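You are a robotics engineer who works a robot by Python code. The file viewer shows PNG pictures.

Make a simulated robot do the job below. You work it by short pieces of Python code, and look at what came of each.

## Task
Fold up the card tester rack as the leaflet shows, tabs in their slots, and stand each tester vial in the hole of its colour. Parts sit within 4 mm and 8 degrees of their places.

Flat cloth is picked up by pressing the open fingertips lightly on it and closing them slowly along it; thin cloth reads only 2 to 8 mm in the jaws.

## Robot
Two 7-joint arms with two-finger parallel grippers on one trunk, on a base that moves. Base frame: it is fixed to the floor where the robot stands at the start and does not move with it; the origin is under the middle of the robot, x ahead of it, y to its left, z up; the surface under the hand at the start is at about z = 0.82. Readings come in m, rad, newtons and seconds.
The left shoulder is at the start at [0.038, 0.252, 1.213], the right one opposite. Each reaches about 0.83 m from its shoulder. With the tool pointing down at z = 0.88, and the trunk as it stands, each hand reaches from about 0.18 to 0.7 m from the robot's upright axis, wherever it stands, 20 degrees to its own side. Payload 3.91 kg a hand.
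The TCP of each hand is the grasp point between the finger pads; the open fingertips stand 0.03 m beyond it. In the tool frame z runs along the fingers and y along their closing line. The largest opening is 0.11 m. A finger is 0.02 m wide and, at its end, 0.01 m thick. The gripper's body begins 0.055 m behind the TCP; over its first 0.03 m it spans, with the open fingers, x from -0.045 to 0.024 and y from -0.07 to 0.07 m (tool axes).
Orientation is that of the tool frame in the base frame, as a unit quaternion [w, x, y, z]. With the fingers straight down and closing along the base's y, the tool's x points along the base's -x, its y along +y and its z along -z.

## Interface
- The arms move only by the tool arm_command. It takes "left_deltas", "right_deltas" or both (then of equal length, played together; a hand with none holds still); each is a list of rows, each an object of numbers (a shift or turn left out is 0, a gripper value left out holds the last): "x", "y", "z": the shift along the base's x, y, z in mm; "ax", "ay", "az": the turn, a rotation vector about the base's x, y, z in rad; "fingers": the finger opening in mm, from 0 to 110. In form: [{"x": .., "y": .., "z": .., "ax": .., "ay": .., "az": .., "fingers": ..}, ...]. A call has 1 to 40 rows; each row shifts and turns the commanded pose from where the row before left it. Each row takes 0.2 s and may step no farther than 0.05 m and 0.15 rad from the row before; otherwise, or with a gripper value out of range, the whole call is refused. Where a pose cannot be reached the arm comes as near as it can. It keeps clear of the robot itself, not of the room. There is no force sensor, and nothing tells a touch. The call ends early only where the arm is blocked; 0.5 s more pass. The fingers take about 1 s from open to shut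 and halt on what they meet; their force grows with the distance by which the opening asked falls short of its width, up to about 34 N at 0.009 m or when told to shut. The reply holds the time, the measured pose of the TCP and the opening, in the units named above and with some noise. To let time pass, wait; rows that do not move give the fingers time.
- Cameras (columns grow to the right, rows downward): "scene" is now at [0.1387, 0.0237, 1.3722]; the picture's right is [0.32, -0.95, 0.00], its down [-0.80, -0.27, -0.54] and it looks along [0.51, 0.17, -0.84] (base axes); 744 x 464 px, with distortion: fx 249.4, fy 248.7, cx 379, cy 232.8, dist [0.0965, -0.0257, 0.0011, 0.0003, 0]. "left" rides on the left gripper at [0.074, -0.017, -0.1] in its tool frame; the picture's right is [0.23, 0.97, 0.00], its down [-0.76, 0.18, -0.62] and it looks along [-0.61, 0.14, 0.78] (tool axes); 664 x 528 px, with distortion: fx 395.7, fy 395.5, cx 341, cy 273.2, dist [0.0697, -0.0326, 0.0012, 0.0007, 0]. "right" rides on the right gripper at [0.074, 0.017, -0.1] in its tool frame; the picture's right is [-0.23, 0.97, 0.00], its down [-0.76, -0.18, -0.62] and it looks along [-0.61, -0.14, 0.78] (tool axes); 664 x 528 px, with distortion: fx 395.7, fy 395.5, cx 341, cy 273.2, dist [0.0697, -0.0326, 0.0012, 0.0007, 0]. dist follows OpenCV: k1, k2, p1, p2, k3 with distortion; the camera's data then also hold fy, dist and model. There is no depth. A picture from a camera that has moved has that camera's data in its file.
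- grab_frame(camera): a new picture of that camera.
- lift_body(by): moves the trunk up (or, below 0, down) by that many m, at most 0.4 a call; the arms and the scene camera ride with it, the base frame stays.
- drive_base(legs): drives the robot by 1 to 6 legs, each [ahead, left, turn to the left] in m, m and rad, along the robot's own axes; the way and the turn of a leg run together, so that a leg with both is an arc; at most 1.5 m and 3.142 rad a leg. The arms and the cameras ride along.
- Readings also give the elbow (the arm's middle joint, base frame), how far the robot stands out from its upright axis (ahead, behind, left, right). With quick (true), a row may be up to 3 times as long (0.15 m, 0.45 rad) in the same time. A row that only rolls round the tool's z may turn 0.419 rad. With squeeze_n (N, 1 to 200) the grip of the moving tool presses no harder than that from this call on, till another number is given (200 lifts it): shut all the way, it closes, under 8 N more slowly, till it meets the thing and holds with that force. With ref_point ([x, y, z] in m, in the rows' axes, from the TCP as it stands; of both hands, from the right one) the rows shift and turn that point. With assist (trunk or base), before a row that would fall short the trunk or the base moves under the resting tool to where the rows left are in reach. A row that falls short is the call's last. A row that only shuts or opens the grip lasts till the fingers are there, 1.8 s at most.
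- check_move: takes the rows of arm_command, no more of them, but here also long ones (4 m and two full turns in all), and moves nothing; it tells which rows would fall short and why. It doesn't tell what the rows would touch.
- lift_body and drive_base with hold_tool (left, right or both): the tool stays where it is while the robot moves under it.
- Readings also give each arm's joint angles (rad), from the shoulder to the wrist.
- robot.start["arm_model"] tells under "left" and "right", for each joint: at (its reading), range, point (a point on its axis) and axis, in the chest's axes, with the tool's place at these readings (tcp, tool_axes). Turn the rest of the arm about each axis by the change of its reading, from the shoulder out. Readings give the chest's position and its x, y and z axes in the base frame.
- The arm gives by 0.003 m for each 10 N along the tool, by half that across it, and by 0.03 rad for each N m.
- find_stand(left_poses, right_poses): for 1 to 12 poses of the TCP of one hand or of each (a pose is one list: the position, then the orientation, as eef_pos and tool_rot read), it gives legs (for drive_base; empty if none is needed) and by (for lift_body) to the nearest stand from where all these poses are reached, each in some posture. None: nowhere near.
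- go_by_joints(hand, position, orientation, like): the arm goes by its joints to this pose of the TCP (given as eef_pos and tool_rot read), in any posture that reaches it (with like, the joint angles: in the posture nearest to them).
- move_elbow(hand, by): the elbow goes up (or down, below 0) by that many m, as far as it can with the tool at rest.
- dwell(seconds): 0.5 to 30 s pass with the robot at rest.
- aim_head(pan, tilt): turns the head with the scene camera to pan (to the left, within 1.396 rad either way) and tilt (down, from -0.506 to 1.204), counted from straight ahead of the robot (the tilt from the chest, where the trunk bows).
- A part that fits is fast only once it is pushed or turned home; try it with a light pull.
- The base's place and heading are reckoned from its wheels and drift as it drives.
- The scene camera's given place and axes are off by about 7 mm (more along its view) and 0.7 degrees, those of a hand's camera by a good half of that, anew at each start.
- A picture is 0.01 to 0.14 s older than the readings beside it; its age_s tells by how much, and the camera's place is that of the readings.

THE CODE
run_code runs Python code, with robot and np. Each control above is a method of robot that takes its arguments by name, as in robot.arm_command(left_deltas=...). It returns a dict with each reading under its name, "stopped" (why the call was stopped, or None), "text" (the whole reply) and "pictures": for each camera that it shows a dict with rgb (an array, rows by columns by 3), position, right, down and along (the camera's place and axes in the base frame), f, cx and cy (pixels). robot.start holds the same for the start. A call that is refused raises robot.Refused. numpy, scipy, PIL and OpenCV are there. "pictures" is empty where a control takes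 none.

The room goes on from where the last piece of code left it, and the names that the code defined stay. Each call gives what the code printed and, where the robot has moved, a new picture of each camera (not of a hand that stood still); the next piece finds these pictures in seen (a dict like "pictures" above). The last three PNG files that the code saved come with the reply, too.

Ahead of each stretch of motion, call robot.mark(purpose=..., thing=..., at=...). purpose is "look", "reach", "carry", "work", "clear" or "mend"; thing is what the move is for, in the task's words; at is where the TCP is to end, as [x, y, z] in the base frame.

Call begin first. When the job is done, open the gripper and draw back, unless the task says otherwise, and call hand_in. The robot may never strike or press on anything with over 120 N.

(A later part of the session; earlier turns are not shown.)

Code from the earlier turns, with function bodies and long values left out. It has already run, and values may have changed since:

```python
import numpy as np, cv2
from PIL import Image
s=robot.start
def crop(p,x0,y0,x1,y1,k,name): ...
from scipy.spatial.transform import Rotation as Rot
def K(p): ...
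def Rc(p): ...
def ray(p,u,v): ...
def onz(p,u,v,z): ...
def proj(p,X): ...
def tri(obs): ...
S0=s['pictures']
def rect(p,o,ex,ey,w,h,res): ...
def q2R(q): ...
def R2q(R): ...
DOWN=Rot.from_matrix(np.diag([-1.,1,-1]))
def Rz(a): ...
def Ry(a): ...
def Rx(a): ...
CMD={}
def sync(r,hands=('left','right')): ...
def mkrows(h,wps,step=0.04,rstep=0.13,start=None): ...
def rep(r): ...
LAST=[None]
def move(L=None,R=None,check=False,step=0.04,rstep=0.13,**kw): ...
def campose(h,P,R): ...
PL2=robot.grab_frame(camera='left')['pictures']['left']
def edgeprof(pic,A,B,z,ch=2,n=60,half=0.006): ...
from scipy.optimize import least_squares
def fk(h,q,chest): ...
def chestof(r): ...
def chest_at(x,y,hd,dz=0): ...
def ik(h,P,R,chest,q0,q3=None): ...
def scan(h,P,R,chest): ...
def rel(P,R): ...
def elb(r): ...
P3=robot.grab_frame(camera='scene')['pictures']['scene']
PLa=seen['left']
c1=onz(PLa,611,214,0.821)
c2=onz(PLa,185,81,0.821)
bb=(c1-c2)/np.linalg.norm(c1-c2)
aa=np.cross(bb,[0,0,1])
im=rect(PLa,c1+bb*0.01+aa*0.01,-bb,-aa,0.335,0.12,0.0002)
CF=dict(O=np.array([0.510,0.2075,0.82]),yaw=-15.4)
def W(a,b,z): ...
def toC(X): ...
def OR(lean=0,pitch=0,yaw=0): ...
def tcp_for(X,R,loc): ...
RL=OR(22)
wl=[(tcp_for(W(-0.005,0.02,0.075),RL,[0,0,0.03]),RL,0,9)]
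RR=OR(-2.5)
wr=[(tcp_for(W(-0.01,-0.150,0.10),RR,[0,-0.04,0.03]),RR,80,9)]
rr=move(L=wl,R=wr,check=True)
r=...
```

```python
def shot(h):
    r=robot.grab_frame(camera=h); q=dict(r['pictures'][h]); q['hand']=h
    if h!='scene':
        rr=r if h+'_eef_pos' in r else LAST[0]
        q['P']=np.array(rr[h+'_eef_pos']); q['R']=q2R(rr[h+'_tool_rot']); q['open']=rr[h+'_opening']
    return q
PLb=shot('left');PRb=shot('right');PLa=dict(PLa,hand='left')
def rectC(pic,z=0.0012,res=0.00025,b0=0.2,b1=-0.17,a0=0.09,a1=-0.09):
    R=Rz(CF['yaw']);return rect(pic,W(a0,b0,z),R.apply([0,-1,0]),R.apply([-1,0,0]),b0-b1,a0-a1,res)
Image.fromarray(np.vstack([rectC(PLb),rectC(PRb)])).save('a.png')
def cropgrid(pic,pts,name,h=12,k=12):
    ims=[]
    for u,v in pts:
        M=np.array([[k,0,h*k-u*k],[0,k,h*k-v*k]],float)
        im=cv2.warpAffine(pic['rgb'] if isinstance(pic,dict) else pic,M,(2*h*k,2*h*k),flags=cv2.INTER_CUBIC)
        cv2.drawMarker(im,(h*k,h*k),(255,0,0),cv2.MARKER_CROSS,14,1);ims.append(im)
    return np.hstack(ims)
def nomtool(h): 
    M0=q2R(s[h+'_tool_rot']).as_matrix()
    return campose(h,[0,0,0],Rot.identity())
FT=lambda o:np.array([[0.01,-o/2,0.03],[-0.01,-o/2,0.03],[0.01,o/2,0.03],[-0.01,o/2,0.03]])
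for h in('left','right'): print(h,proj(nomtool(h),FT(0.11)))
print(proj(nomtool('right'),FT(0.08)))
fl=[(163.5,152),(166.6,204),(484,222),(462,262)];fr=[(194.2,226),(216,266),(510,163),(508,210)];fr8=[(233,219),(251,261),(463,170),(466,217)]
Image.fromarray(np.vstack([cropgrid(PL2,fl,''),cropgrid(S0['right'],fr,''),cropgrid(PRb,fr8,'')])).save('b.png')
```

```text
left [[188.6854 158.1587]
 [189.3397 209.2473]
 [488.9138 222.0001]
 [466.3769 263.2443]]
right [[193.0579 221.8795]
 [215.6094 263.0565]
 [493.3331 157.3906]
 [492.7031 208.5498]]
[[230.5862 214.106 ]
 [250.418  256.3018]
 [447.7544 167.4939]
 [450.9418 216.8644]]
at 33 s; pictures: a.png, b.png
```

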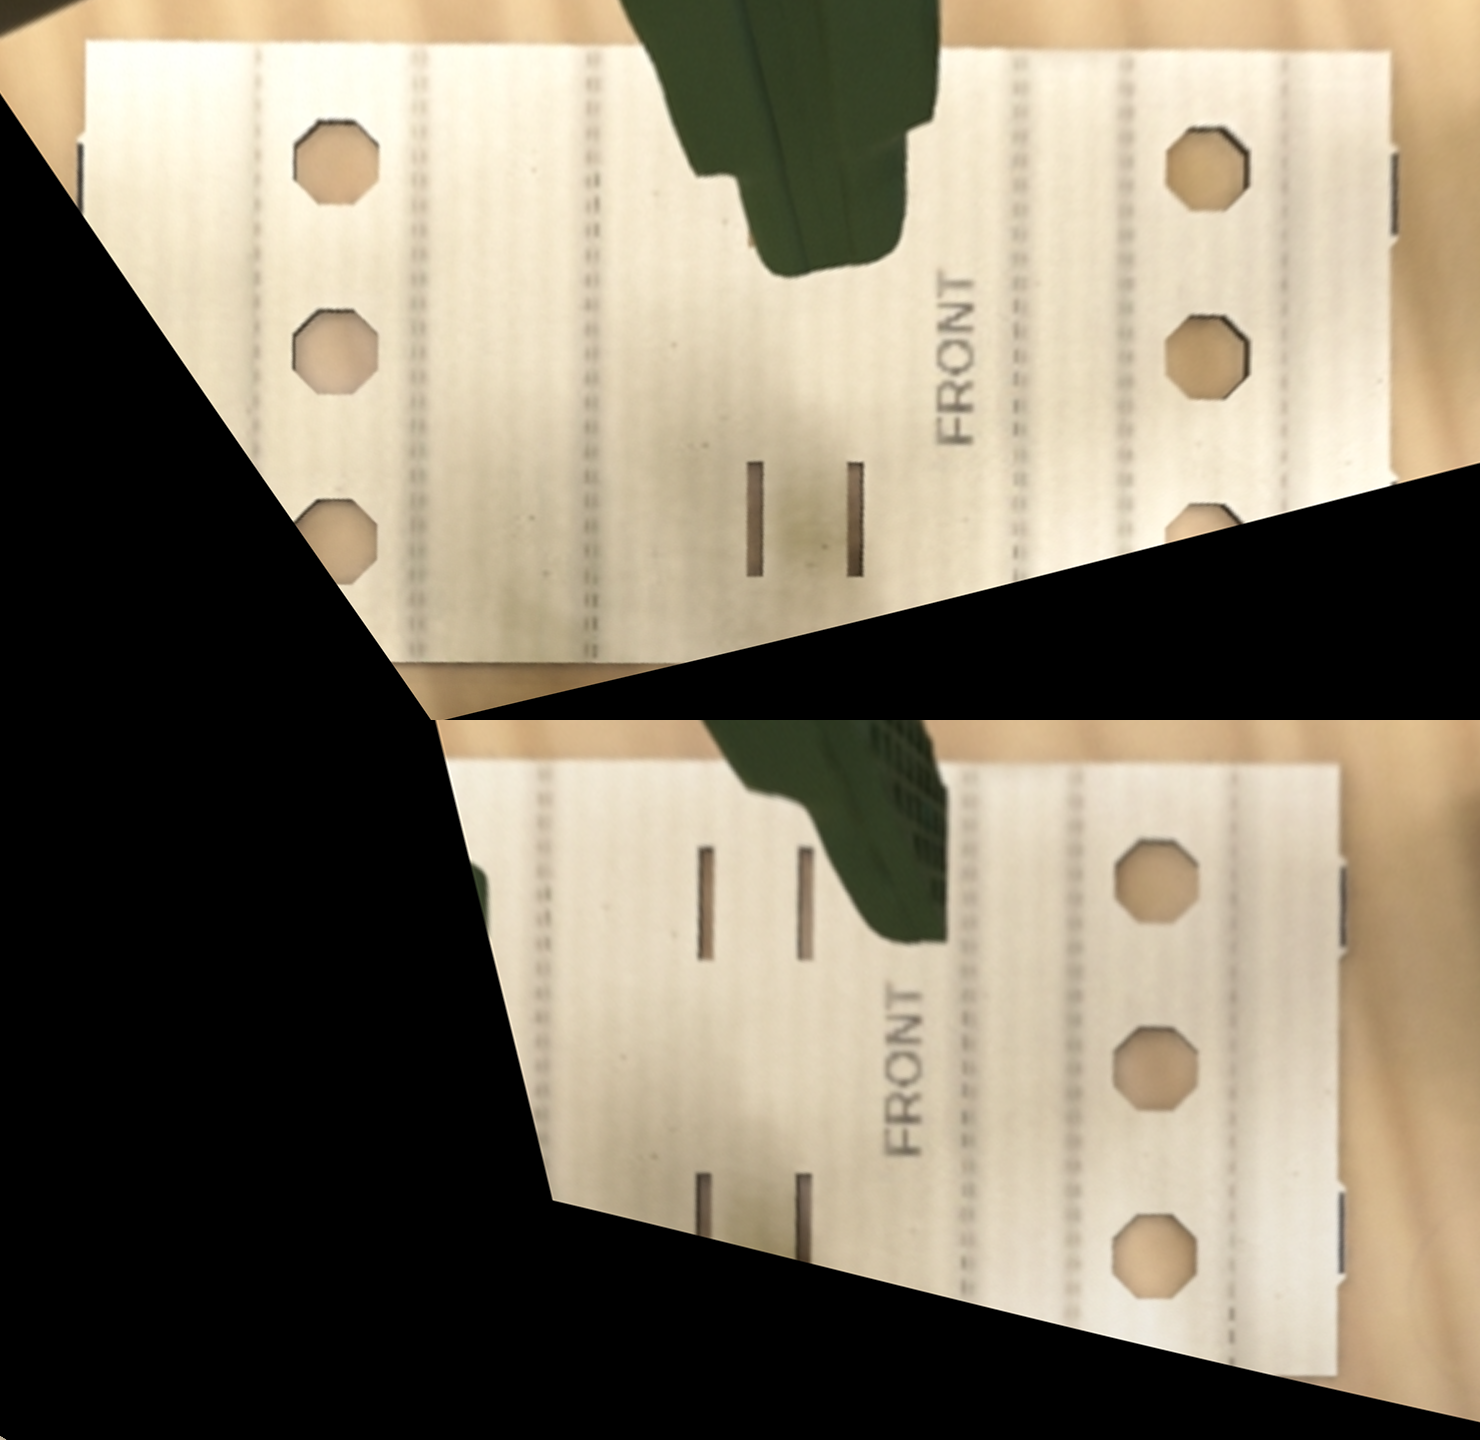

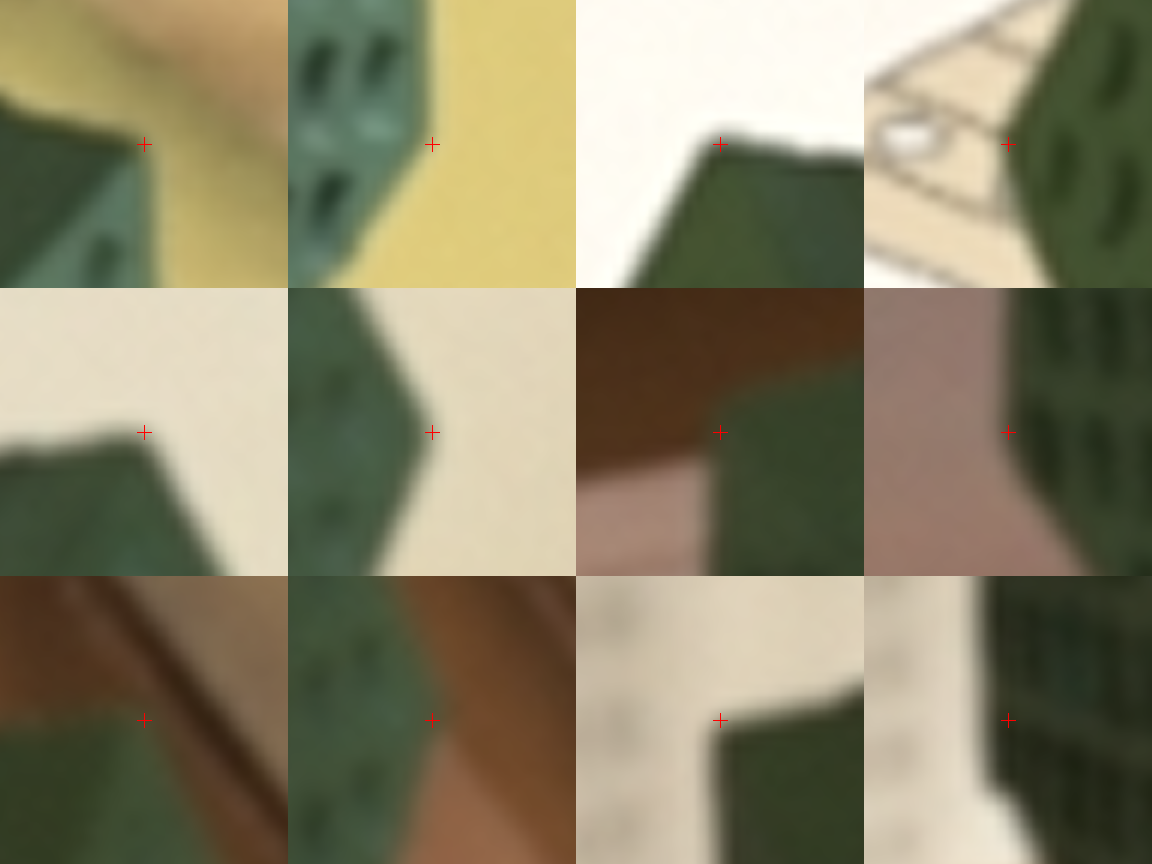

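```python
def fromrect(pic,px,z=0.0012,res=0.00025,b0=0.2,a0=0.09):
    return proj(pic,W(a0-px[1]*res,b0-px[0]*res,z))[0]
OBS=[]  # (pic,name,uv)
for n,px in dict(cBF=(86,40),cFF=(1390,51),hB1=(336,162),hB0=(335,351),hBm=(334,541),hF1=(1208,168),hF0=(1207.5,357),sBm=(755,519),sFm=(855.5,519.5),eBm=(755,462)).items(): OBS.append((PLb,n,fromrect(PLb,px)))
for n,px in dict(cFF=(1340,44),cFN=(1337,656),hF1=(1157,161),hF0=(1155.5,348.5),hFm=(1155,536),sB1=(706,183),sF1=(805.5,183.5),eBm=(704,453),eFm=(803.5,453.5)).items(): OBS.append((PRb,n,fromrect(PRb,px)))
for n,px in dict(cBF=(51,43),cFF=(1666,50),hB1=(359.5,193),hB0=(358.5,427),hF1=(1440,196),sB1=(879.5,225.5),sF1=(1004,225.5)).items():
    OBS.append((PLa,n,proj(PLa,c1+bb*0.01+aa*0.01-bb*px[0]*0.0002-aa*px[1]*0.0002)[0]))
FING=[('left',0.11,[(163.7,152),(166.8,204),(483,220.7),(461.7,262)]),('right',0.11,[(194.4,226),(216.3,265.5),(509.3,160.5),(507.7,211)]),('right',0.08,[(233,217.5),(252.5,260),(462.2,170.8),(np.nan,np.nan)])]
def cardpts(g):
    w,pi,bE,bH,sl,fH,fE,sa,sh=g
    d=dict(cBF=(w,bE),cBN=(-w,bE),cFF=(w,fE),cFN=(-w,fE))
    for k,a in(('1',1),('0',0),('m',-1)):
        d['hB'+k]=(a*pi,bH);d['hF'+k]=(a*pi,fH);d['sB'+k]=(a*sa,sl);d['sF'+k]=(a*sa,-sl);d['eB'+k]=(a*(sa-sh),sl);d['eF'+k]=(a*(sa-sh),-sl)
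    return d
CAL={'left':np.zeros(6),'right':np.zeros(6),'scene':np.zeros(6)}
def cal(pic,c=None):
    if pic.get('cal'): return pic
    c=CAL[pic['hand']] if c is None else c
    C=Rc(pic);u,_,vt=np.linalg.svd(C);C=u@vt;C2=C@cv2.Rodrigues(np.array(c[3:6]))[0]
    return dict(pic,position=np.array(pic['position'])+C@c[:3],right=C2[:,0],down=C2[:,1],along=C2[:,2],cal=True)
NT={h:dict(nomtool(h),hand=h) for h in('left','right')}
ZT=[None]
def res(x):
    cl={'left':x[0:6],'right':x[6:12]};O=x[12:15];R=Rz(x[15]);d=cardpts(x[16:25]);e=[]
    pe=x[27:].reshape(-1,6); ids=[]
    for pic,n,uv in OBS:
        if id(pic) not in ids: ids.append(id(pic))
        e+=list((proj(cal(pic,cl[pic['hand']]+pe[ids.index(id(pic))]),O+R.apply([*d[n],0]))[0]-uv)/0.4)
    for h,o,uv in FING:
        F=FT(o);F[:,2]+=x[25];F[:,0]*=1+x[26]
        e+=list(np.nan_to_num(proj(cal(NT[h],cl[h]),F)-np.array(uv)).ravel()/0.7)
    for h in cl: e+=list(cl[h][:3]/0.004)+list(cl[h][3:]/0.007)
    e+=list((pe/np.array([.0004]*3+[.0012]*3)).ravel())
    e+=[x[25]/0.001,x[26]/0.05]
    if ZT[0]: e+=[(O[2]-ZT[0])/0.0005]
    return np.array(e)
def bundle():
    n=len({id(o[0]) for o in OBS})
    x0=np.r_[np.zeros(12),CF['O'],CF['yaw'],0.076,0.046,0.176,0.115,0.0125,-0.1,-0.145,0.041,0.014,0,0,np.zeros(6*n)]
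    o=least_squares(res,x0,x_scale=np.r_[np.full(15,.001),.1,np.full(11+6*n,.001)]);x=o.x
    sd=np.sqrt(np.diag(np.linalg.inv(o.jac.T@o.jac)))
    print('cost',o.cost,len(o.fun));print('L',x[:6],'R',x[6:12]);print('card',x[12:16],sd[12:16]);print('dims',x[16:25]*1e3,x[25:27]);print(o.fun.round(1))
    return x
x=bundle()
```

```text
cost 12.82919381093892 108
L [ 0.0056  0.0004  0.0069 -0.0026 -0.005  -0.0036] R [-0.0023 -0.0019  0.0056 -0.0041 -0.0015 -0.005 ]
card [  0.5135   0.2108   0.8229 -15.5261] [0.0005 0.0004 0.0011 0.1057]
dims [  74.2925   45.4631  172.6623  112.8134   12.0474  -96.9767 -141.2325   39.5784   13.6154] [-0.0012 -0.0517]
[-0.1  0.  -0.4  0.   0.1  0.1  0.4 -0.3  0.3 -0.2  0.  -0.4 -0.3  0.2 -0.1  0.4  0.1  0.5 -0.2 -0.1  0.4 -0.3 -0.1 -0.1  0.2 -0.4 -0.4 -0.1  0.  -0.2  0.3
  0.6 -0.   0.5  0.  -0.  -0.5 -0.   0.1 -0.2  0.1  0.  -0.4 -0.1 -0.5 -0.3  0.5 -0.5 -0.1  0.3  0.4  0.1  0.3 -0.1  0.  -0.3  0.3  0.2 -0.9  0.1 -0.2 -0.2
  0.1  1.   0.8 -0.4 -0.1 -0.   0.5  0.7  0.3 -0.8 -1.  -0.3  0.   0.   1.4  0.1  1.7 -0.4 -0.7 -0.5 -0.6 -0.5  1.4 -0.6 -0.2 -0.7  0.2  1.  -0.8 -0.6  0.
 -0.3 -0.5  0.1  0.2 -0.1 -0.4  0.2  0.2 -0.9  0.5  0.5  0.  -0.1 -1.2 -1. ]
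at 33 s; pictures: none, as the robot has not moved
```

```python
CAL['left']=x[:6].copy();CAL['right']=x[6:12].copy();CF['O']=np.array([x[12],x[13],x[14]-0.0013]);CF['yaw']=x[15]
RL=OR(22);RR=OR(-2.5)
wl=[(tcp_for(W(0,0.018,0.0013+0.0025+0.003),RL,[0,0,0.029]),RL,0,5)]
wr=[(tcp_for(W(0,-0.1412-0.004,0.003),RR,[0,-0.04,0.029]),RR,80,5)]
r=move(L=wl,R=wr); print(r['stands out'])
PLc=shot('left');PRc=shot('right')
Image.fromarray(np.vstack([rectC(cal(PLc),0.0013),rectC(cal(PRc),0.0013)])).save('a.png')
```

```text
t 34.7 stopped None
left [0.5204, 0.2381, 0.8543] err mm [-0.8 -0.5 -1. ] deg [ 0.  -0.1  0.2] open 0.0 q [1.119, 0.546, -0.698, 1.175, 1.22, -1.677, -0.063] elbow [0.2326, 0.337, 1.0256]
right [0.4843, 0.1063, 0.8575] err mm [-0.7 -1.9  2.2] deg [0.2 0.2 0.2] open 0.08 q [1.553, -0.314, -1.646, 0.78, -1.805, 1.328, -1.602] elbow [0.367, -0.1801, 1.1146]
chest [0.0429, -0.1032, 1.22] [0.9439, 0.1351, -0.3015] base [0.0259, -0.1009, 0.144]
[0.619, 0.28, 0.486, 0.321]
at 35 s; pictures: scene, right, left, a.png
```

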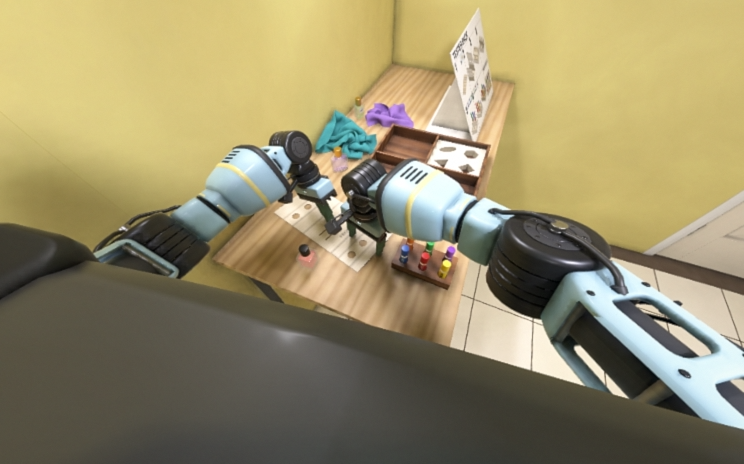

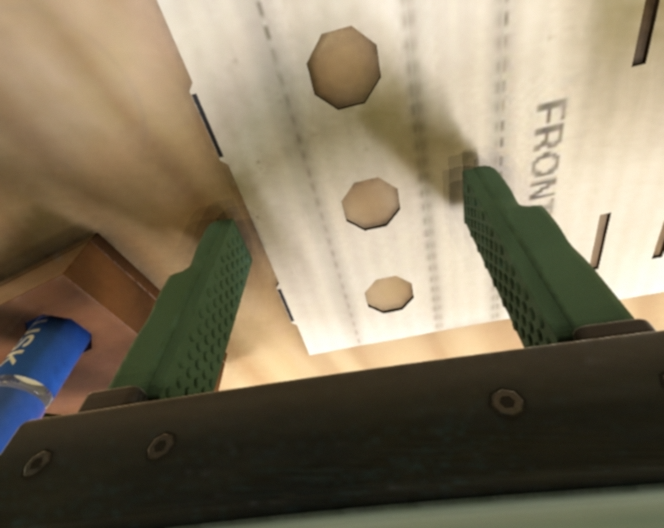

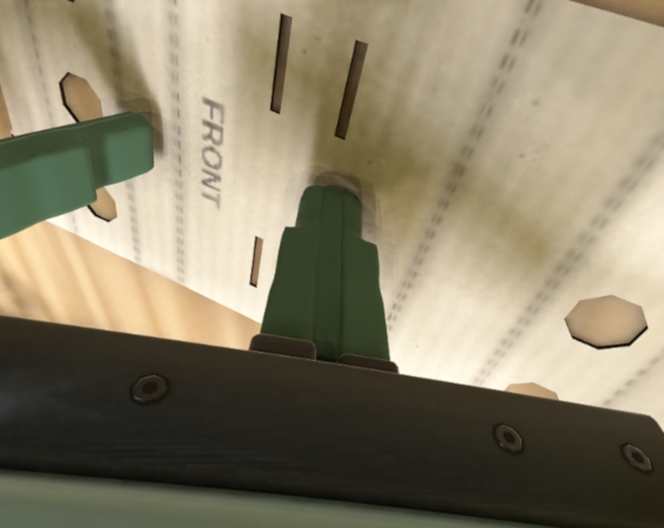

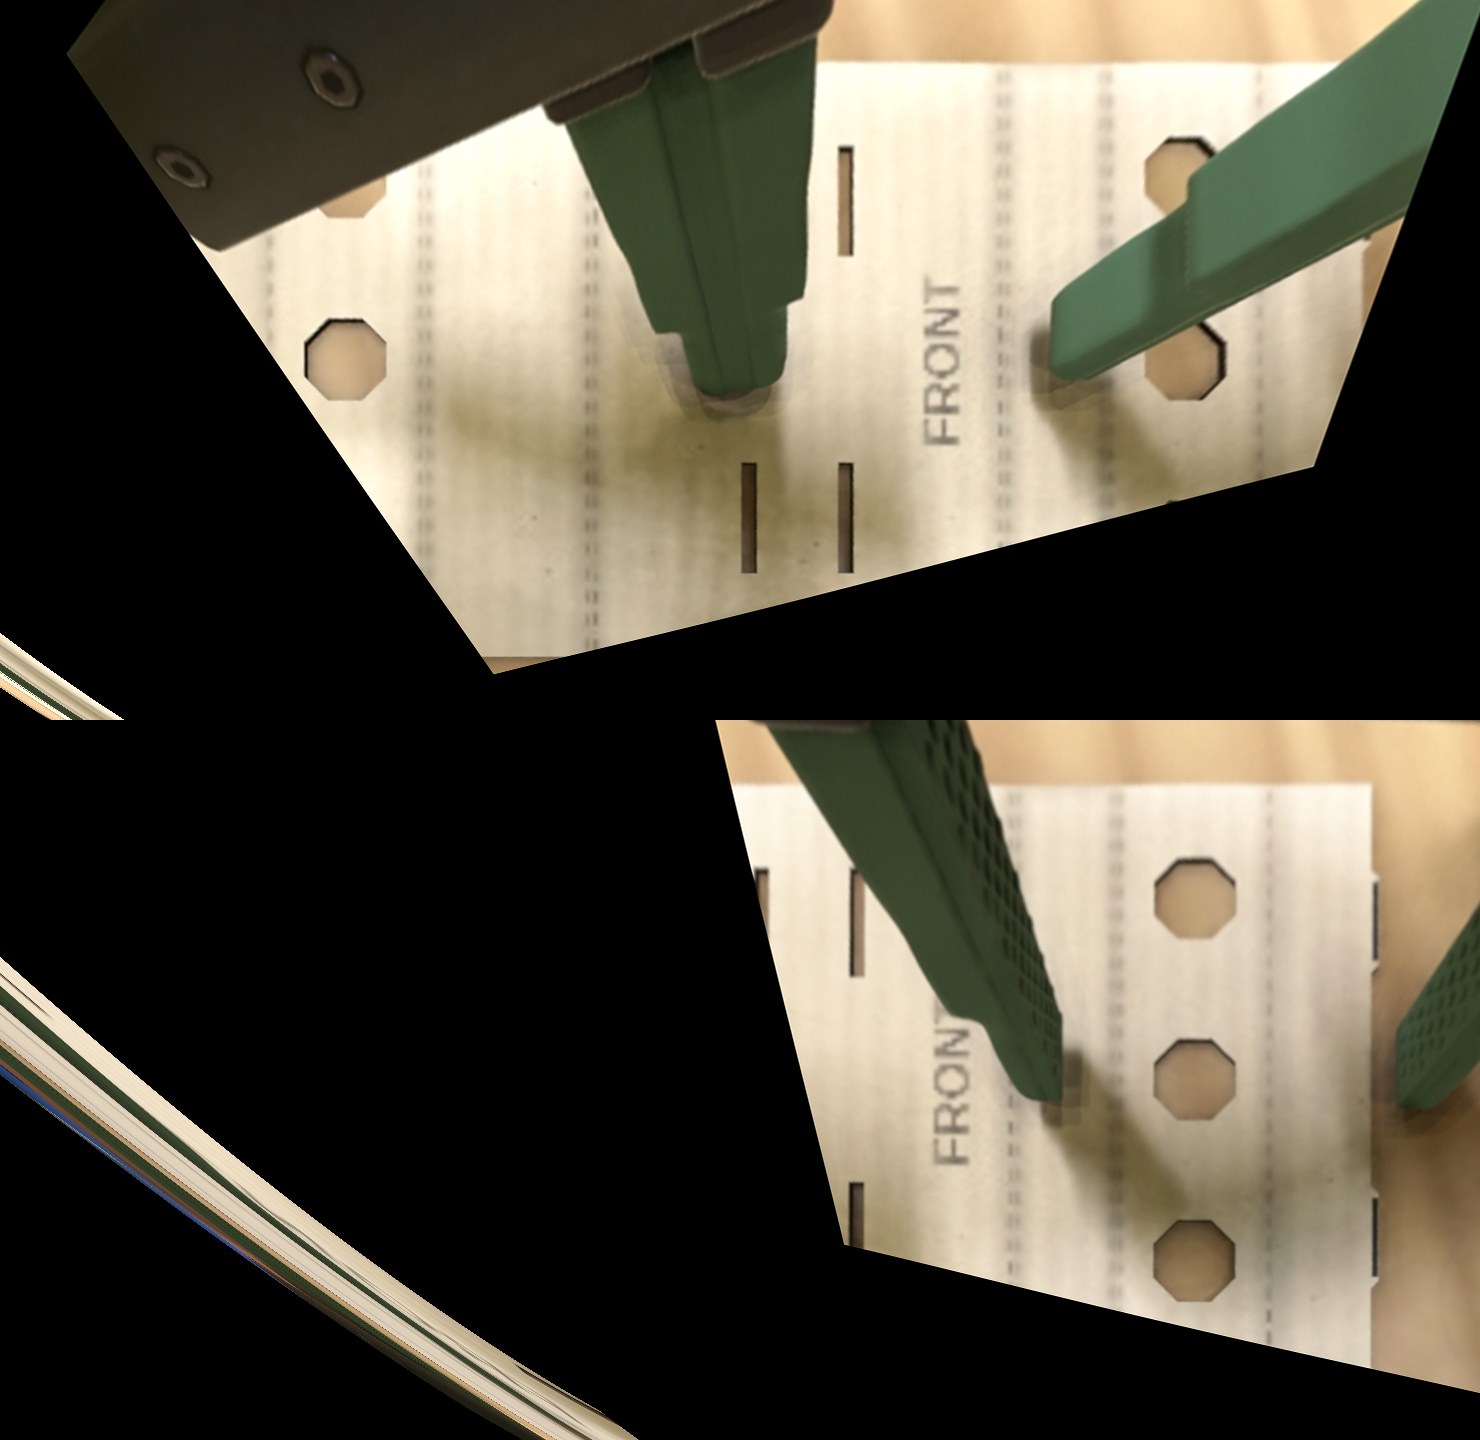

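```python
def now():
    r=robot.grab_frame(camera='scene'); return r
r=now(); print(r.keys())
if 'left_eef_pos' in r: rep(r)
def shift(h,da=0,db=0,dz=0): return CMD[h][0]+Rz(CF['yaw']).apply([da,db,dz])
def tip(h,r=None,y=0,z=0.029):
    r=r or LAST[0]; return toC(np.array(r[h+'_eef_pos'])+q2R(r[h+'_tool_rot']).apply([0,y,z]))*1e3
robot.mark(purpose="work",thing="card tester rack, front wing",at=list(W(0,-0.05,0.10)))
r=move(L=[(shift('left',dz=-0.0045),None,None,2)],R=[(shift('right',dz=-0.0055),None,None,2)])
print(tip('left'),tip('right',y=-0.04))
r=now()
if 'left_eef_pos' in r: rep(r)
```

```text
dict_keys(['stopped', 'text', 'taken', 'pictures'])
t 35.7 stopped None
left [0.5202, 0.2387, 0.853] err mm [-1.   0.1  2.2] deg [0.  0.1 0.2] open 0.0 q [1.119, 0.545, -0.698, 1.159, 1.22, -1.674, -0.075] elbow [0.2316, 0.3365, 1.0275]
right [0.4846, 0.1067, 0.8518] err mm [-0.4 -1.5  2. ] deg [ 0.2 -0.  -0.2] open 0.08 q [1.525, -0.321, -1.609, 0.761, -1.854, 1.339, -1.609] elbow [0.3625, -0.1771, 1.1068]
chest [0.0425, -0.1048, 1.2199] [0.9445, 0.1353, -0.2994] base [0.0259, -0.1009, 0.144]
[-0.9898 17.7793  4.5068] [  -0.1289 -146.6839   -0.628 ]
at 36 s; pictures: scene, right
```

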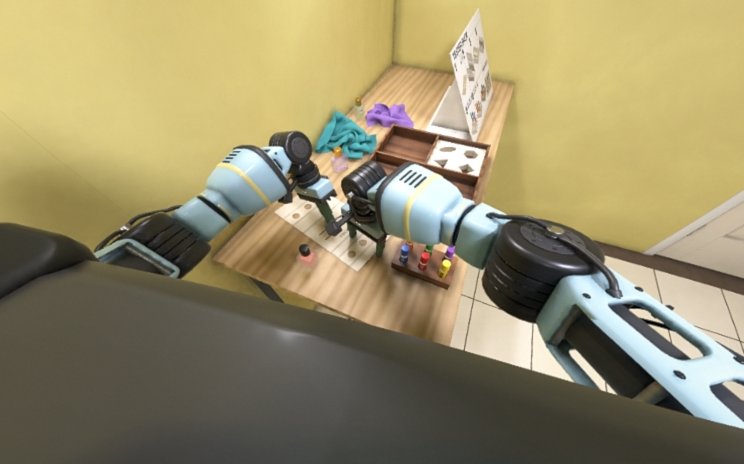

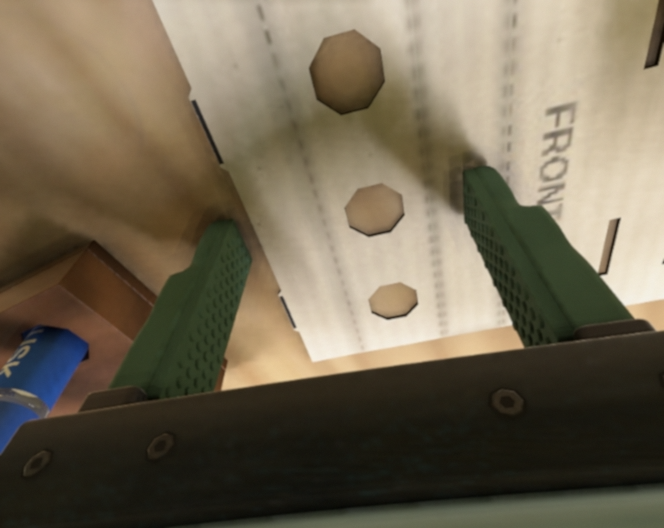

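```python
r=move(L=[(shift('left',dz=0.001),None,None,2)],R=[(shift('right',db=0.002,dz=-0.0025),None,None,2)])
print(tip('left'),tip('right',y=-0.04))
PRd=shot('right');c=cal(PRd)
Image.fromarray(rectC(c,0.0013,res=0.0001,b0=-0.05,b1=-0.17,a0=0.06,a1=-0.06)).save('a.png')
print([toC(onz(c,u,v,CF['O'][2]))*1e3 for u,v in[(233,217.5),(252.5,260)]])
```

```text
t 36.2 stopped None
left [0.5202, 0.2387, 0.853] err mm [-1.   0.1  1.2] deg [0.  0.1 0.2] open 0.0 q [1.119, 0.545, -0.698, 1.162, 1.22, -1.674, -0.073] elbow [0.2299, 0.335, 1.0281]
right [0.4845, 0.1069, 0.8516] err mm [-1.  -3.2  4.3] deg [-0.3 -0.2 -0.1] open 0.0801 q [1.525, -0.325, -1.613, 0.756, -1.854, 1.342, -1.611] elbow [0.3624, -0.1792, 1.1082]
chest [0.0428, -0.1046, 1.2197] [0.9443, 0.1352, -0.3] base [0.0259, -0.1009, 0.144]
[-0.9898 17.7793  4.5068] [  -0.0402 -146.746    -0.5405]
[array([ -10.1166, -145.1697,    0.    ]), array([   9.2438, -145.3607,    0.    ])]
at 36 s; pictures: scene, a.png
```

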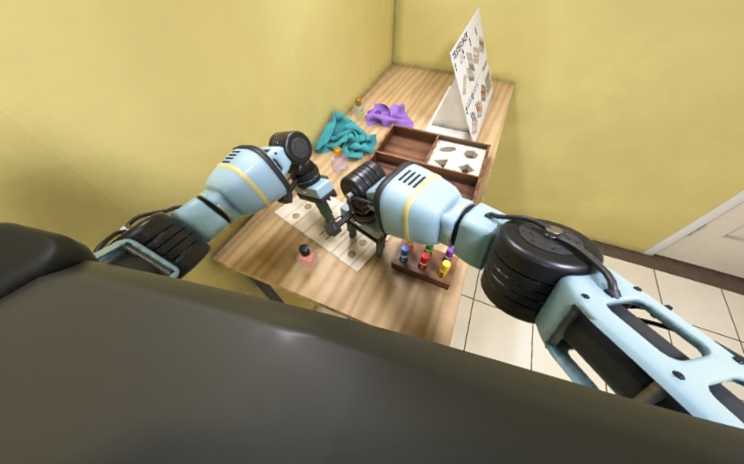

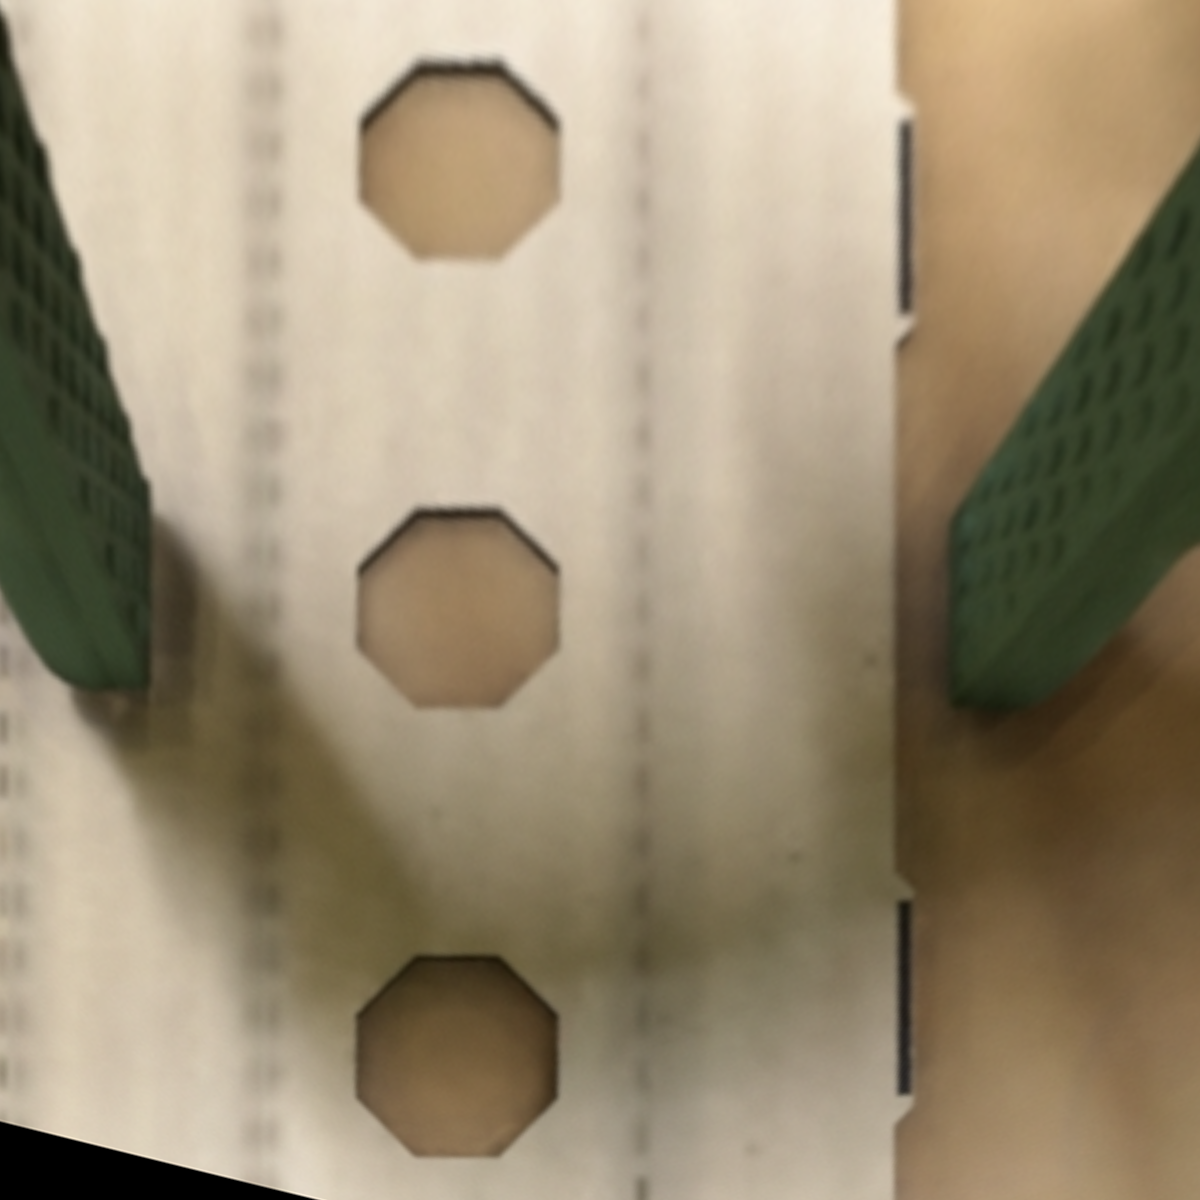

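```python
def cmdtip(h,y=0,z=0.029): return toC(CMD[h][0]+CMD[h][1].apply([0,y,z]))*1e3
r=move(R=[(shift('right',dz=0.003),None,None,1),(shift('right',db=0.0045,dz=0.003),None,None,2)])
print(tip('left'),tip('right',y=-0.04),cmdtip('right',y=-0.04))
PRd=shot('right');c=cal(PRd)
Image.fromarray(rectC(c,0.0005,res=0.0001,b0=-0.05,b1=-0.17,a0=0.06,a1=-0.06)).save('a.png')
```

```text
t 37.1 stopped None
left [0.5202, 0.2387, 0.8532] err mm [-1.   0.1  1.4] deg [0.  0.1 0.2] open 0.0 q [1.119, 0.545, -0.698, 1.164, 1.22, -1.674, -0.072] elbow [0.2299, 0.335, 1.0281]
right [0.485, 0.1068, 0.8542] err mm [-1.7 -7.7  3.9] deg [-0.1  0.  -0.2] open 0.08 q [1.531, -0.321, -1.609, 0.766, -1.852, 1.342, -1.606] elbow [0.364, -0.177, 1.1073]
chest [0.0428, -0.1045, 1.2197] [0.9443, 0.1353, -0.3001] base [0.0259, -0.1009, 0.144]
[-0.9898 17.7793  4.7068] [   0.2456 -146.6024    1.9252] [   0.  -138.7   -2. ]
at 37 s; pictures: scene, a.png
```

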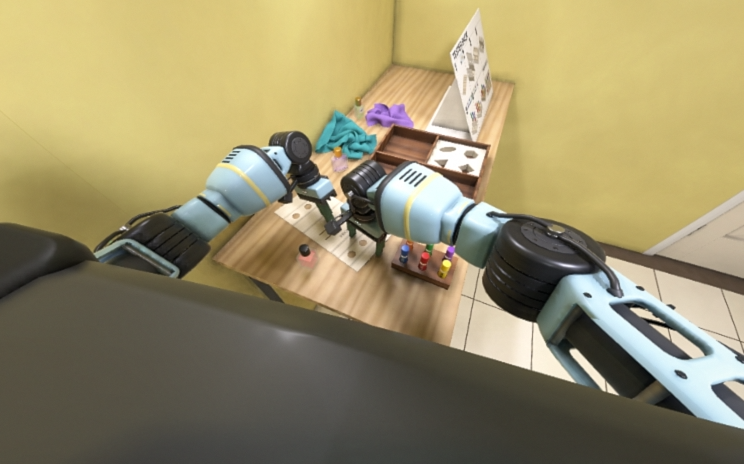

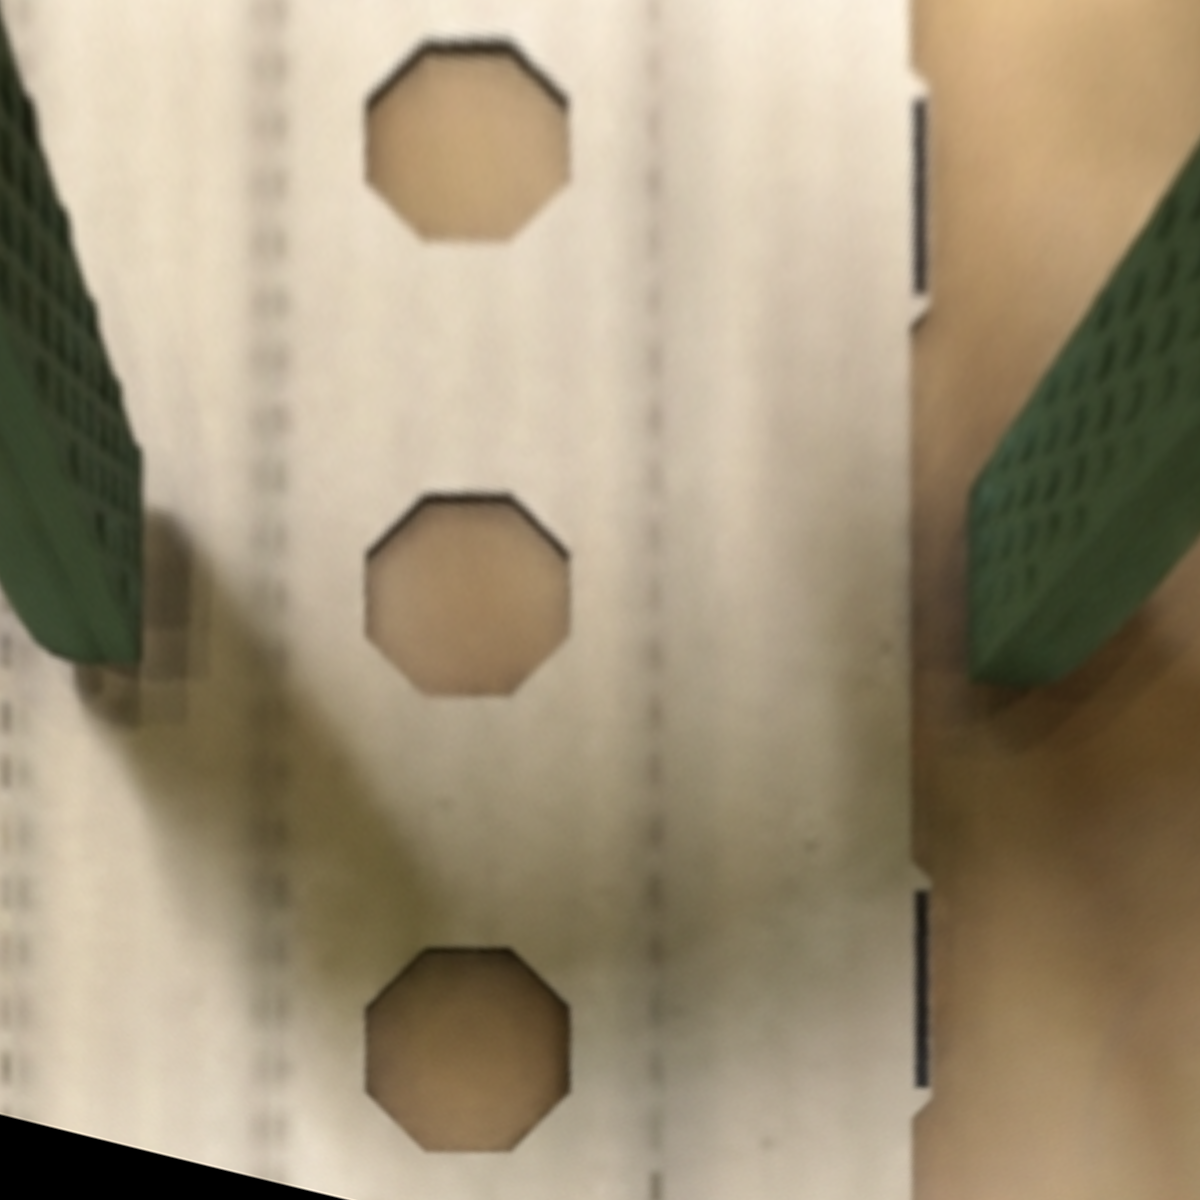

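```python
print(LAST[0]['text'])
for d in([1.2,4.3,0],[3,10,0],[0,0,-5],[8,30,0],[20,70,60]):
    print(d,robot.check_move(right_deltas=[dict(x=d[0],y=d[1],z=d[2])])['text'])
r=LAST[0]
for h in('left','right'):
    print(h,[ (toC(x_)*1e3).round() for x_ in fk(h,r[h+'_joint angles'],chestof(r))[2]])
```

```text
time_s: 37.1
left_eef_pos: [0.5202, 0.2387, 0.8532]
left_tool_rot: [-0.026, 0.131, 0.973, -0.189]
left_opening: 0.0
left_joint angles: [1.119, 0.545, -0.698, 1.164, 1.22, -1.674, -0.072]
left_elbow: [0.2299, 0.335, 1.0281]
right_eef_pos: [0.485, 0.1068, 0.8542]
right_tool_rot: [0.003, 0.137, 0.99, 0.021]
right_opening: 0.08
right_joint angles: [1.531, -0.321, -1.609, 0.766, -1.852, 1.342, -1.606]
right_elbow: [0.364, -0.177, 1.1073]
right joints allow a turn about the tool's z of: [0.0, -0.698]
trunk travel left (down, up): [-0.468, 0.046]
robot x, y, heading: [0.0259, -0.1009, 0.144]
stands out: [0.619, 0.28, 0.485, 0.322]
chest position: [0.0428, -0.1045, 1.2197]
chest axes: [[0.9443, 0.1353, -0.3001], [-0.1418, 0.9899, 0.0001], [0.297, 0.0424, 0.9539]]
head pan, tilt: [0.251, 0.948]
[1.2, 4.3, 0] right hand would fall short: row 1 (row 1: the arm would meet the robot's body; short by 0.004 m and 0.0 rad; the last pose is in reach with the trunk moved by -0.05 m; with assist the robot looks for a place from which the rows are in reach)
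[3, 10, 0] right hand would fall short: row 1 (row 1: the arm would meet the robot's body; short by 0.01 m and 0.0 rad; the last pose is in reach with the trunk moved by -0.05 m; with assist the robot looks for a place from which the rows are in reach)
[0, 0, -5] right hand would fall short: row 1 (row 1: the arm would meet the robot's body; short by 0.005 m and 0.0 rad; the last pose is in reach with the trunk moved by -0.05 m; with assist the robot looks for a place from which the rows are in reach)
[8, 30, 0] right hand would fall short: row 1 (row 1: the arm would meet the robot's body; short by 0.031 m and 0.0 rad; no clear posture reaches the last pose from here; it does with the base 0.1 m ahead and 0.0 to the left; it does with the tool turned by [0.506, -0.14, 0.0] rad about the base axes; with assist the robot looks for a place from which the rows are in reach)
[20, 70, 60] right hand would fall short: row 1 (row 1: the arm would meet the robot's body; short by 0.095 m and 0.0 rad; no clear posture reaches the last pose from here; it does with the base 0.071 m ahead and 0.071 to the left; it does with the tool turned by [0.506, -0.14, 0.0] rad about the base axes; with assist the robot looks for a place from which the rows are in reach)
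left [array([-425., -255.,  392.]), array([-453., -191.,  392.]), array([-417., -119.,  334.]), array([-305.,   44.,  207.]), array([-208.,   77.,  193.]), array([ -1.,  99., 208.]), array([ -1.,  79., 157.])]
right [array([-279., -589.,  392.]), array([-250., -653.,  392.]), array([-181., -588.,  360.]), array([ -40., -415.,  288.]), array([  -8., -321.,  261.]), array([  -0., -116.,  223.]), array([   0., -113.,  169.])]
at 37 s; pictures: scene
```

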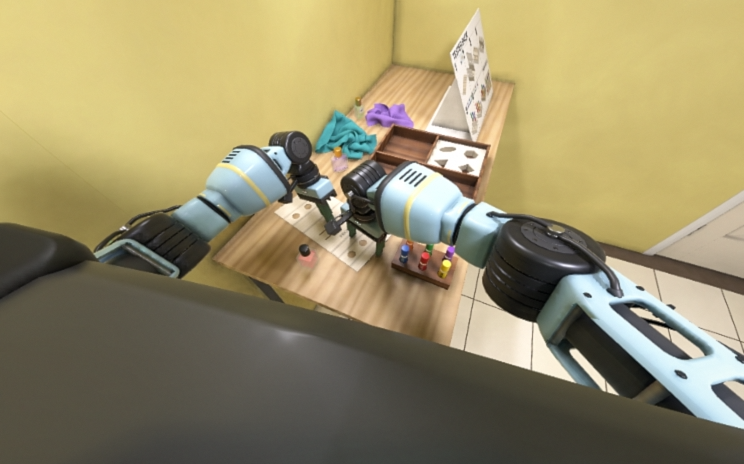

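```python
sync(LAST[0],('right',))
robot.mark(purpose="mend",thing="card tester rack, front wing",at=list(shift('right',dz=0.005)))
r=move(L=[(shift('left',dz=0.008),None,None,1)],R=[(shift('right',dz=0.005),None,None,1)])
r=robot.lift_body(by=-0.09,hold_tool='both'); LAST[0]=r; rep(r); print(r['text'])
for d in([1.2,4.3,-8],[8,30,0],[14,50,30],[20,70,60]):
    print(d,robot.check_move(right_deltas=[dict(x=d[0],y=d[1],z=d[2])])['text'])
```

```text
t 37.8 stopped None
left [0.5204, 0.2386, 0.8592] err mm [-0.8 -0.  -0.6] deg [0.1 0.  0.2] open 0.0 q [1.122, 0.55, -0.695, 1.182, 1.222, -1.686, -0.059] elbow [0.2319, 0.3379, 1.0289]
right [0.4851, 0.1071, 0.8604] err mm [0.1 0.3 1.2] deg [ 0.1 -0.1 -0.1] open 0.08 q [1.539, -0.314, -1.606, 0.785, -1.848, 1.353, -1.595] elbow [0.3688, -0.1815, 1.11]
chest [0.043, -0.1044, 1.2197] [0.9442, 0.1352, -0.3003] base [0.0259, -0.1009, 0.144]
t 39.9 stopped None
left [0.5205, 0.2394, 0.8599] err mm [-0.7  0.8  0.1] deg [ 0.2 -0.3 -0.2] open 0.0 q [1.34, 0.644, -0.595, 1.484, 1.326, -1.887, 0.147] elbow [0.249, 0.3699, 0.9474]
right [0.4856, 0.1073, 0.8604] err mm [0.6 0.5 1.2] deg [ 0.1 -0.1 -0.1] open 0.08 q [1.855, -0.215, -1.482, 1.126, -1.829, 1.557, -1.398] elbow [0.4221, -0.2039, 1.0465]
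chest [0.0747, -0.0985, 1.1238] [0.8683, 0.1243, -0.4803] base [0.0259, -0.1008, 0.144]
time_s: 39.9
left_eef_pos: [0.5205, 0.2394, 0.8599]
left_tool_rot: [-0.024, 0.135, 0.973, -0.187]
left_opening: 0.0
left_joint angles: [1.34, 0.644, -0.595, 1.484, 1.326, -1.887, 0.147]
left_elbow: [0.249, 0.3699, 0.9474]
right_eef_pos: [0.4856, 0.1073, 0.8604]
right_tool_rot: [0.004, 0.138, 0.99, 0.022]
right_opening: 0.08
right_joint angles: [1.855, -0.215, -1.482, 1.126, -1.829, 1.557, -1.398]
right_elbow: [0.4221, -0.2039, 1.0465]
trunk travel left (down, up): [-0.378, 0.136]
robot x, y, heading: [0.0259, -0.1008, 0.144]
stands out: [0.624, 0.299, 0.518, 0.318]
chest position: [0.0747, -0.0985, 1.1238]
chest axes: [[0.8683, 0.1243, -0.4803], [-0.1417, 0.9899, 0.0], [0.4754, 0.068, 0.8771]]
head pan, tilt: [0.251, 0.946]
[1.2, 4.3, -8] every row is in reach
[8, 30, 0] right hand would fall short: row 1 (row 1: the arm would meet the robot's body; short by 0.009 m and 0.0 rad; no clear posture reaches the last pose from here; it does with the base 0.1 m ahead and 0.0 to the left; it does with the tool turned by [0.227, 0.122, 0.0] rad about the base axes; with assist the robot looks for a place from which the rows are in reach)
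[14, 50, 30] right hand would fall short: row 1 (row 1: the arm would meet the robot's body; short by 0.035 m and 0.0 rad; no clear posture reaches the last pose from here; it does with the base 0.071 m ahead and 0.071 to the left; it does with the tool turned by [0.244, -0.07, 0.0] rad about the base axes; with assist the robot looks for a place from which the rows are in reach)
[20, 70, 60] right hand would fall short: row 1 (row 1: the arm would meet the robot's body; short by 0.067 m and 0.0 rad; no clear posture reaches the last pose from here; it does with the base 0.071 m ahead and 0.071 to the left; it does with the tool turned by [0.506, -0.14, 0.0] rad about the base axes; with assist the robot looks for a place from which the rows are in reach)
at 40 s; pictures: scene, right, left
```

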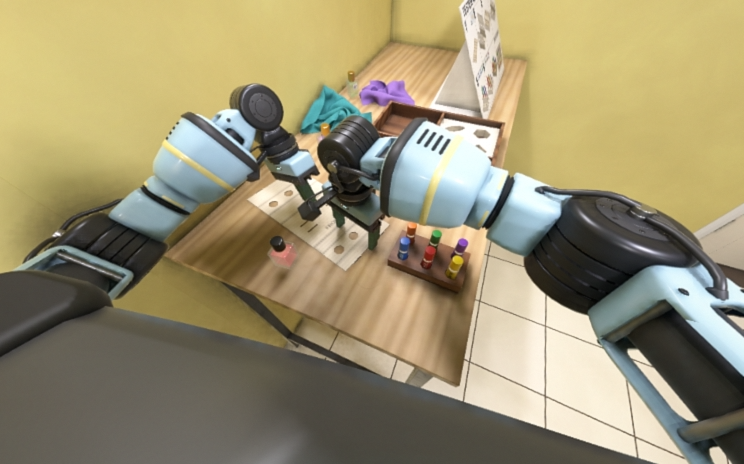

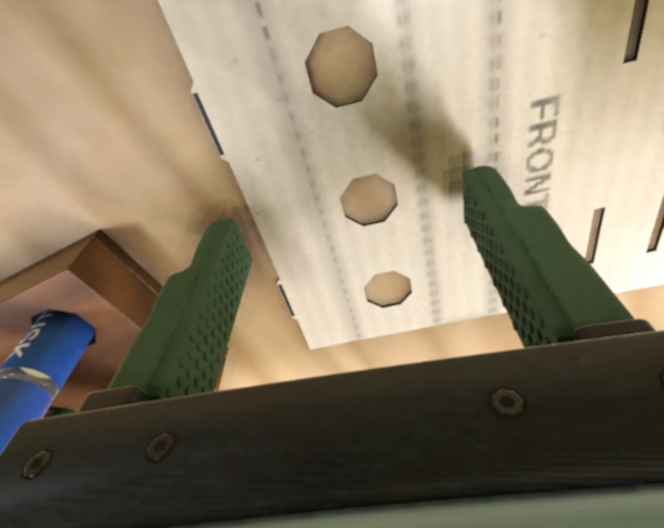

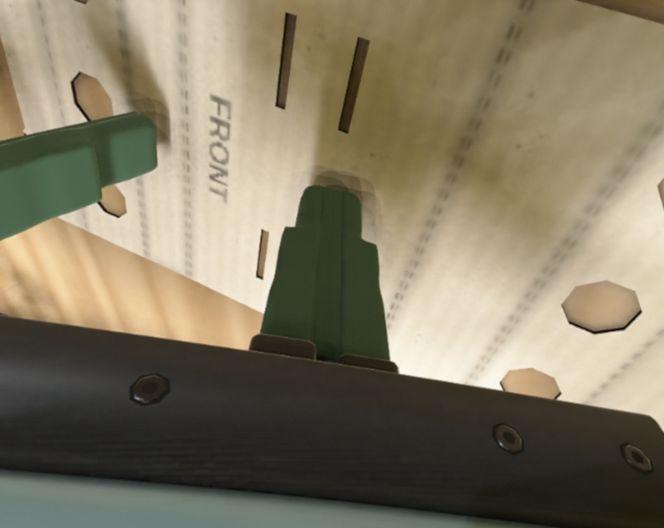

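```python
P4=seen['scene']
print('floor/wall',onz(P4,283,345,0),onz(P4,300,322,0),'table corner',onz(P4,167,256,0.82),onz(P4,459,385,0.82))
def mv(L=None,R=None,**kw):
    a={}
    for h,w in(('left',L),('right',R)):
        if w is not None: a[h+'_deltas'],_=mkrows(h,w,kw.get('step',0.04),kw.get('rstep',0.13))
    n=max(len(v) for v in a.values())
    for v in a.values(): v+= [dict(x=0.)]*(n-len(v))
    t=robot.check_move(**a)['text']
    if 'every row' not in t: print('NOT MOVED:',t); raise SystemExit
    return move(L,R,**kw)
robot.mark(purpose="work",thing="card tester rack, front wing",at=list(W(0,-0.05,0.10)))
r=mv(L=[(shift('left',dz=-0.0082),None,None,2)],R=[(tcp_for(W(0,-0.1435,-0.002),RR,[0,-0.04,0.029]),RR,80,2)])
print(tip('left'),tip('right',y=-0.04),cmdtip('right',y=-0.04))
PRd=shot('right');c=cal(PRd)
Image.fromarray(rectC(c,0.0005,res=0.0001,b0=-0.05,b1=-0.17,a0=0.06,a1=-0.06)).save('a.png')
```

```text
floor/wall [0.2983 0.4555 0.    ] [0.4136 0.4417 0.    ] table corner [0.3024 0.4313 0.82  ] [ 0.3017 -0.1545  0.82  ]
t 40.6 stopped None
left [0.5209, 0.2386, 0.8522] err mm [-0.3 -0.   0.6] deg [ 0.1 -0.4 -0.2] open 0.0 q [1.363, 0.674, -0.661, 1.477, 1.365, -1.834, 0.147] elbow [0.2482, 0.375, 0.9534]
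right [0.4855, 0.1093, 0.8515] err mm [ 0.1 -0.6  1.2] deg [-0.4  0.   0.2] open 0.0801 q [1.848, -0.23, -1.491, 1.094, -1.833, 1.548, -1.419] elbow [0.4186, -0.1993, 1.0425]
chest [0.0751, -0.0998, 1.1233] [0.8676, 0.1243, -0.4814] base [0.0259, -0.1009, 0.144]
[-0.1707 17.9494  3.6753] [   0.4054 -144.2418   -0.5432] [   0.  -143.5   -2. ]
at 41 s; pictures: scene, right, left, a.png
```

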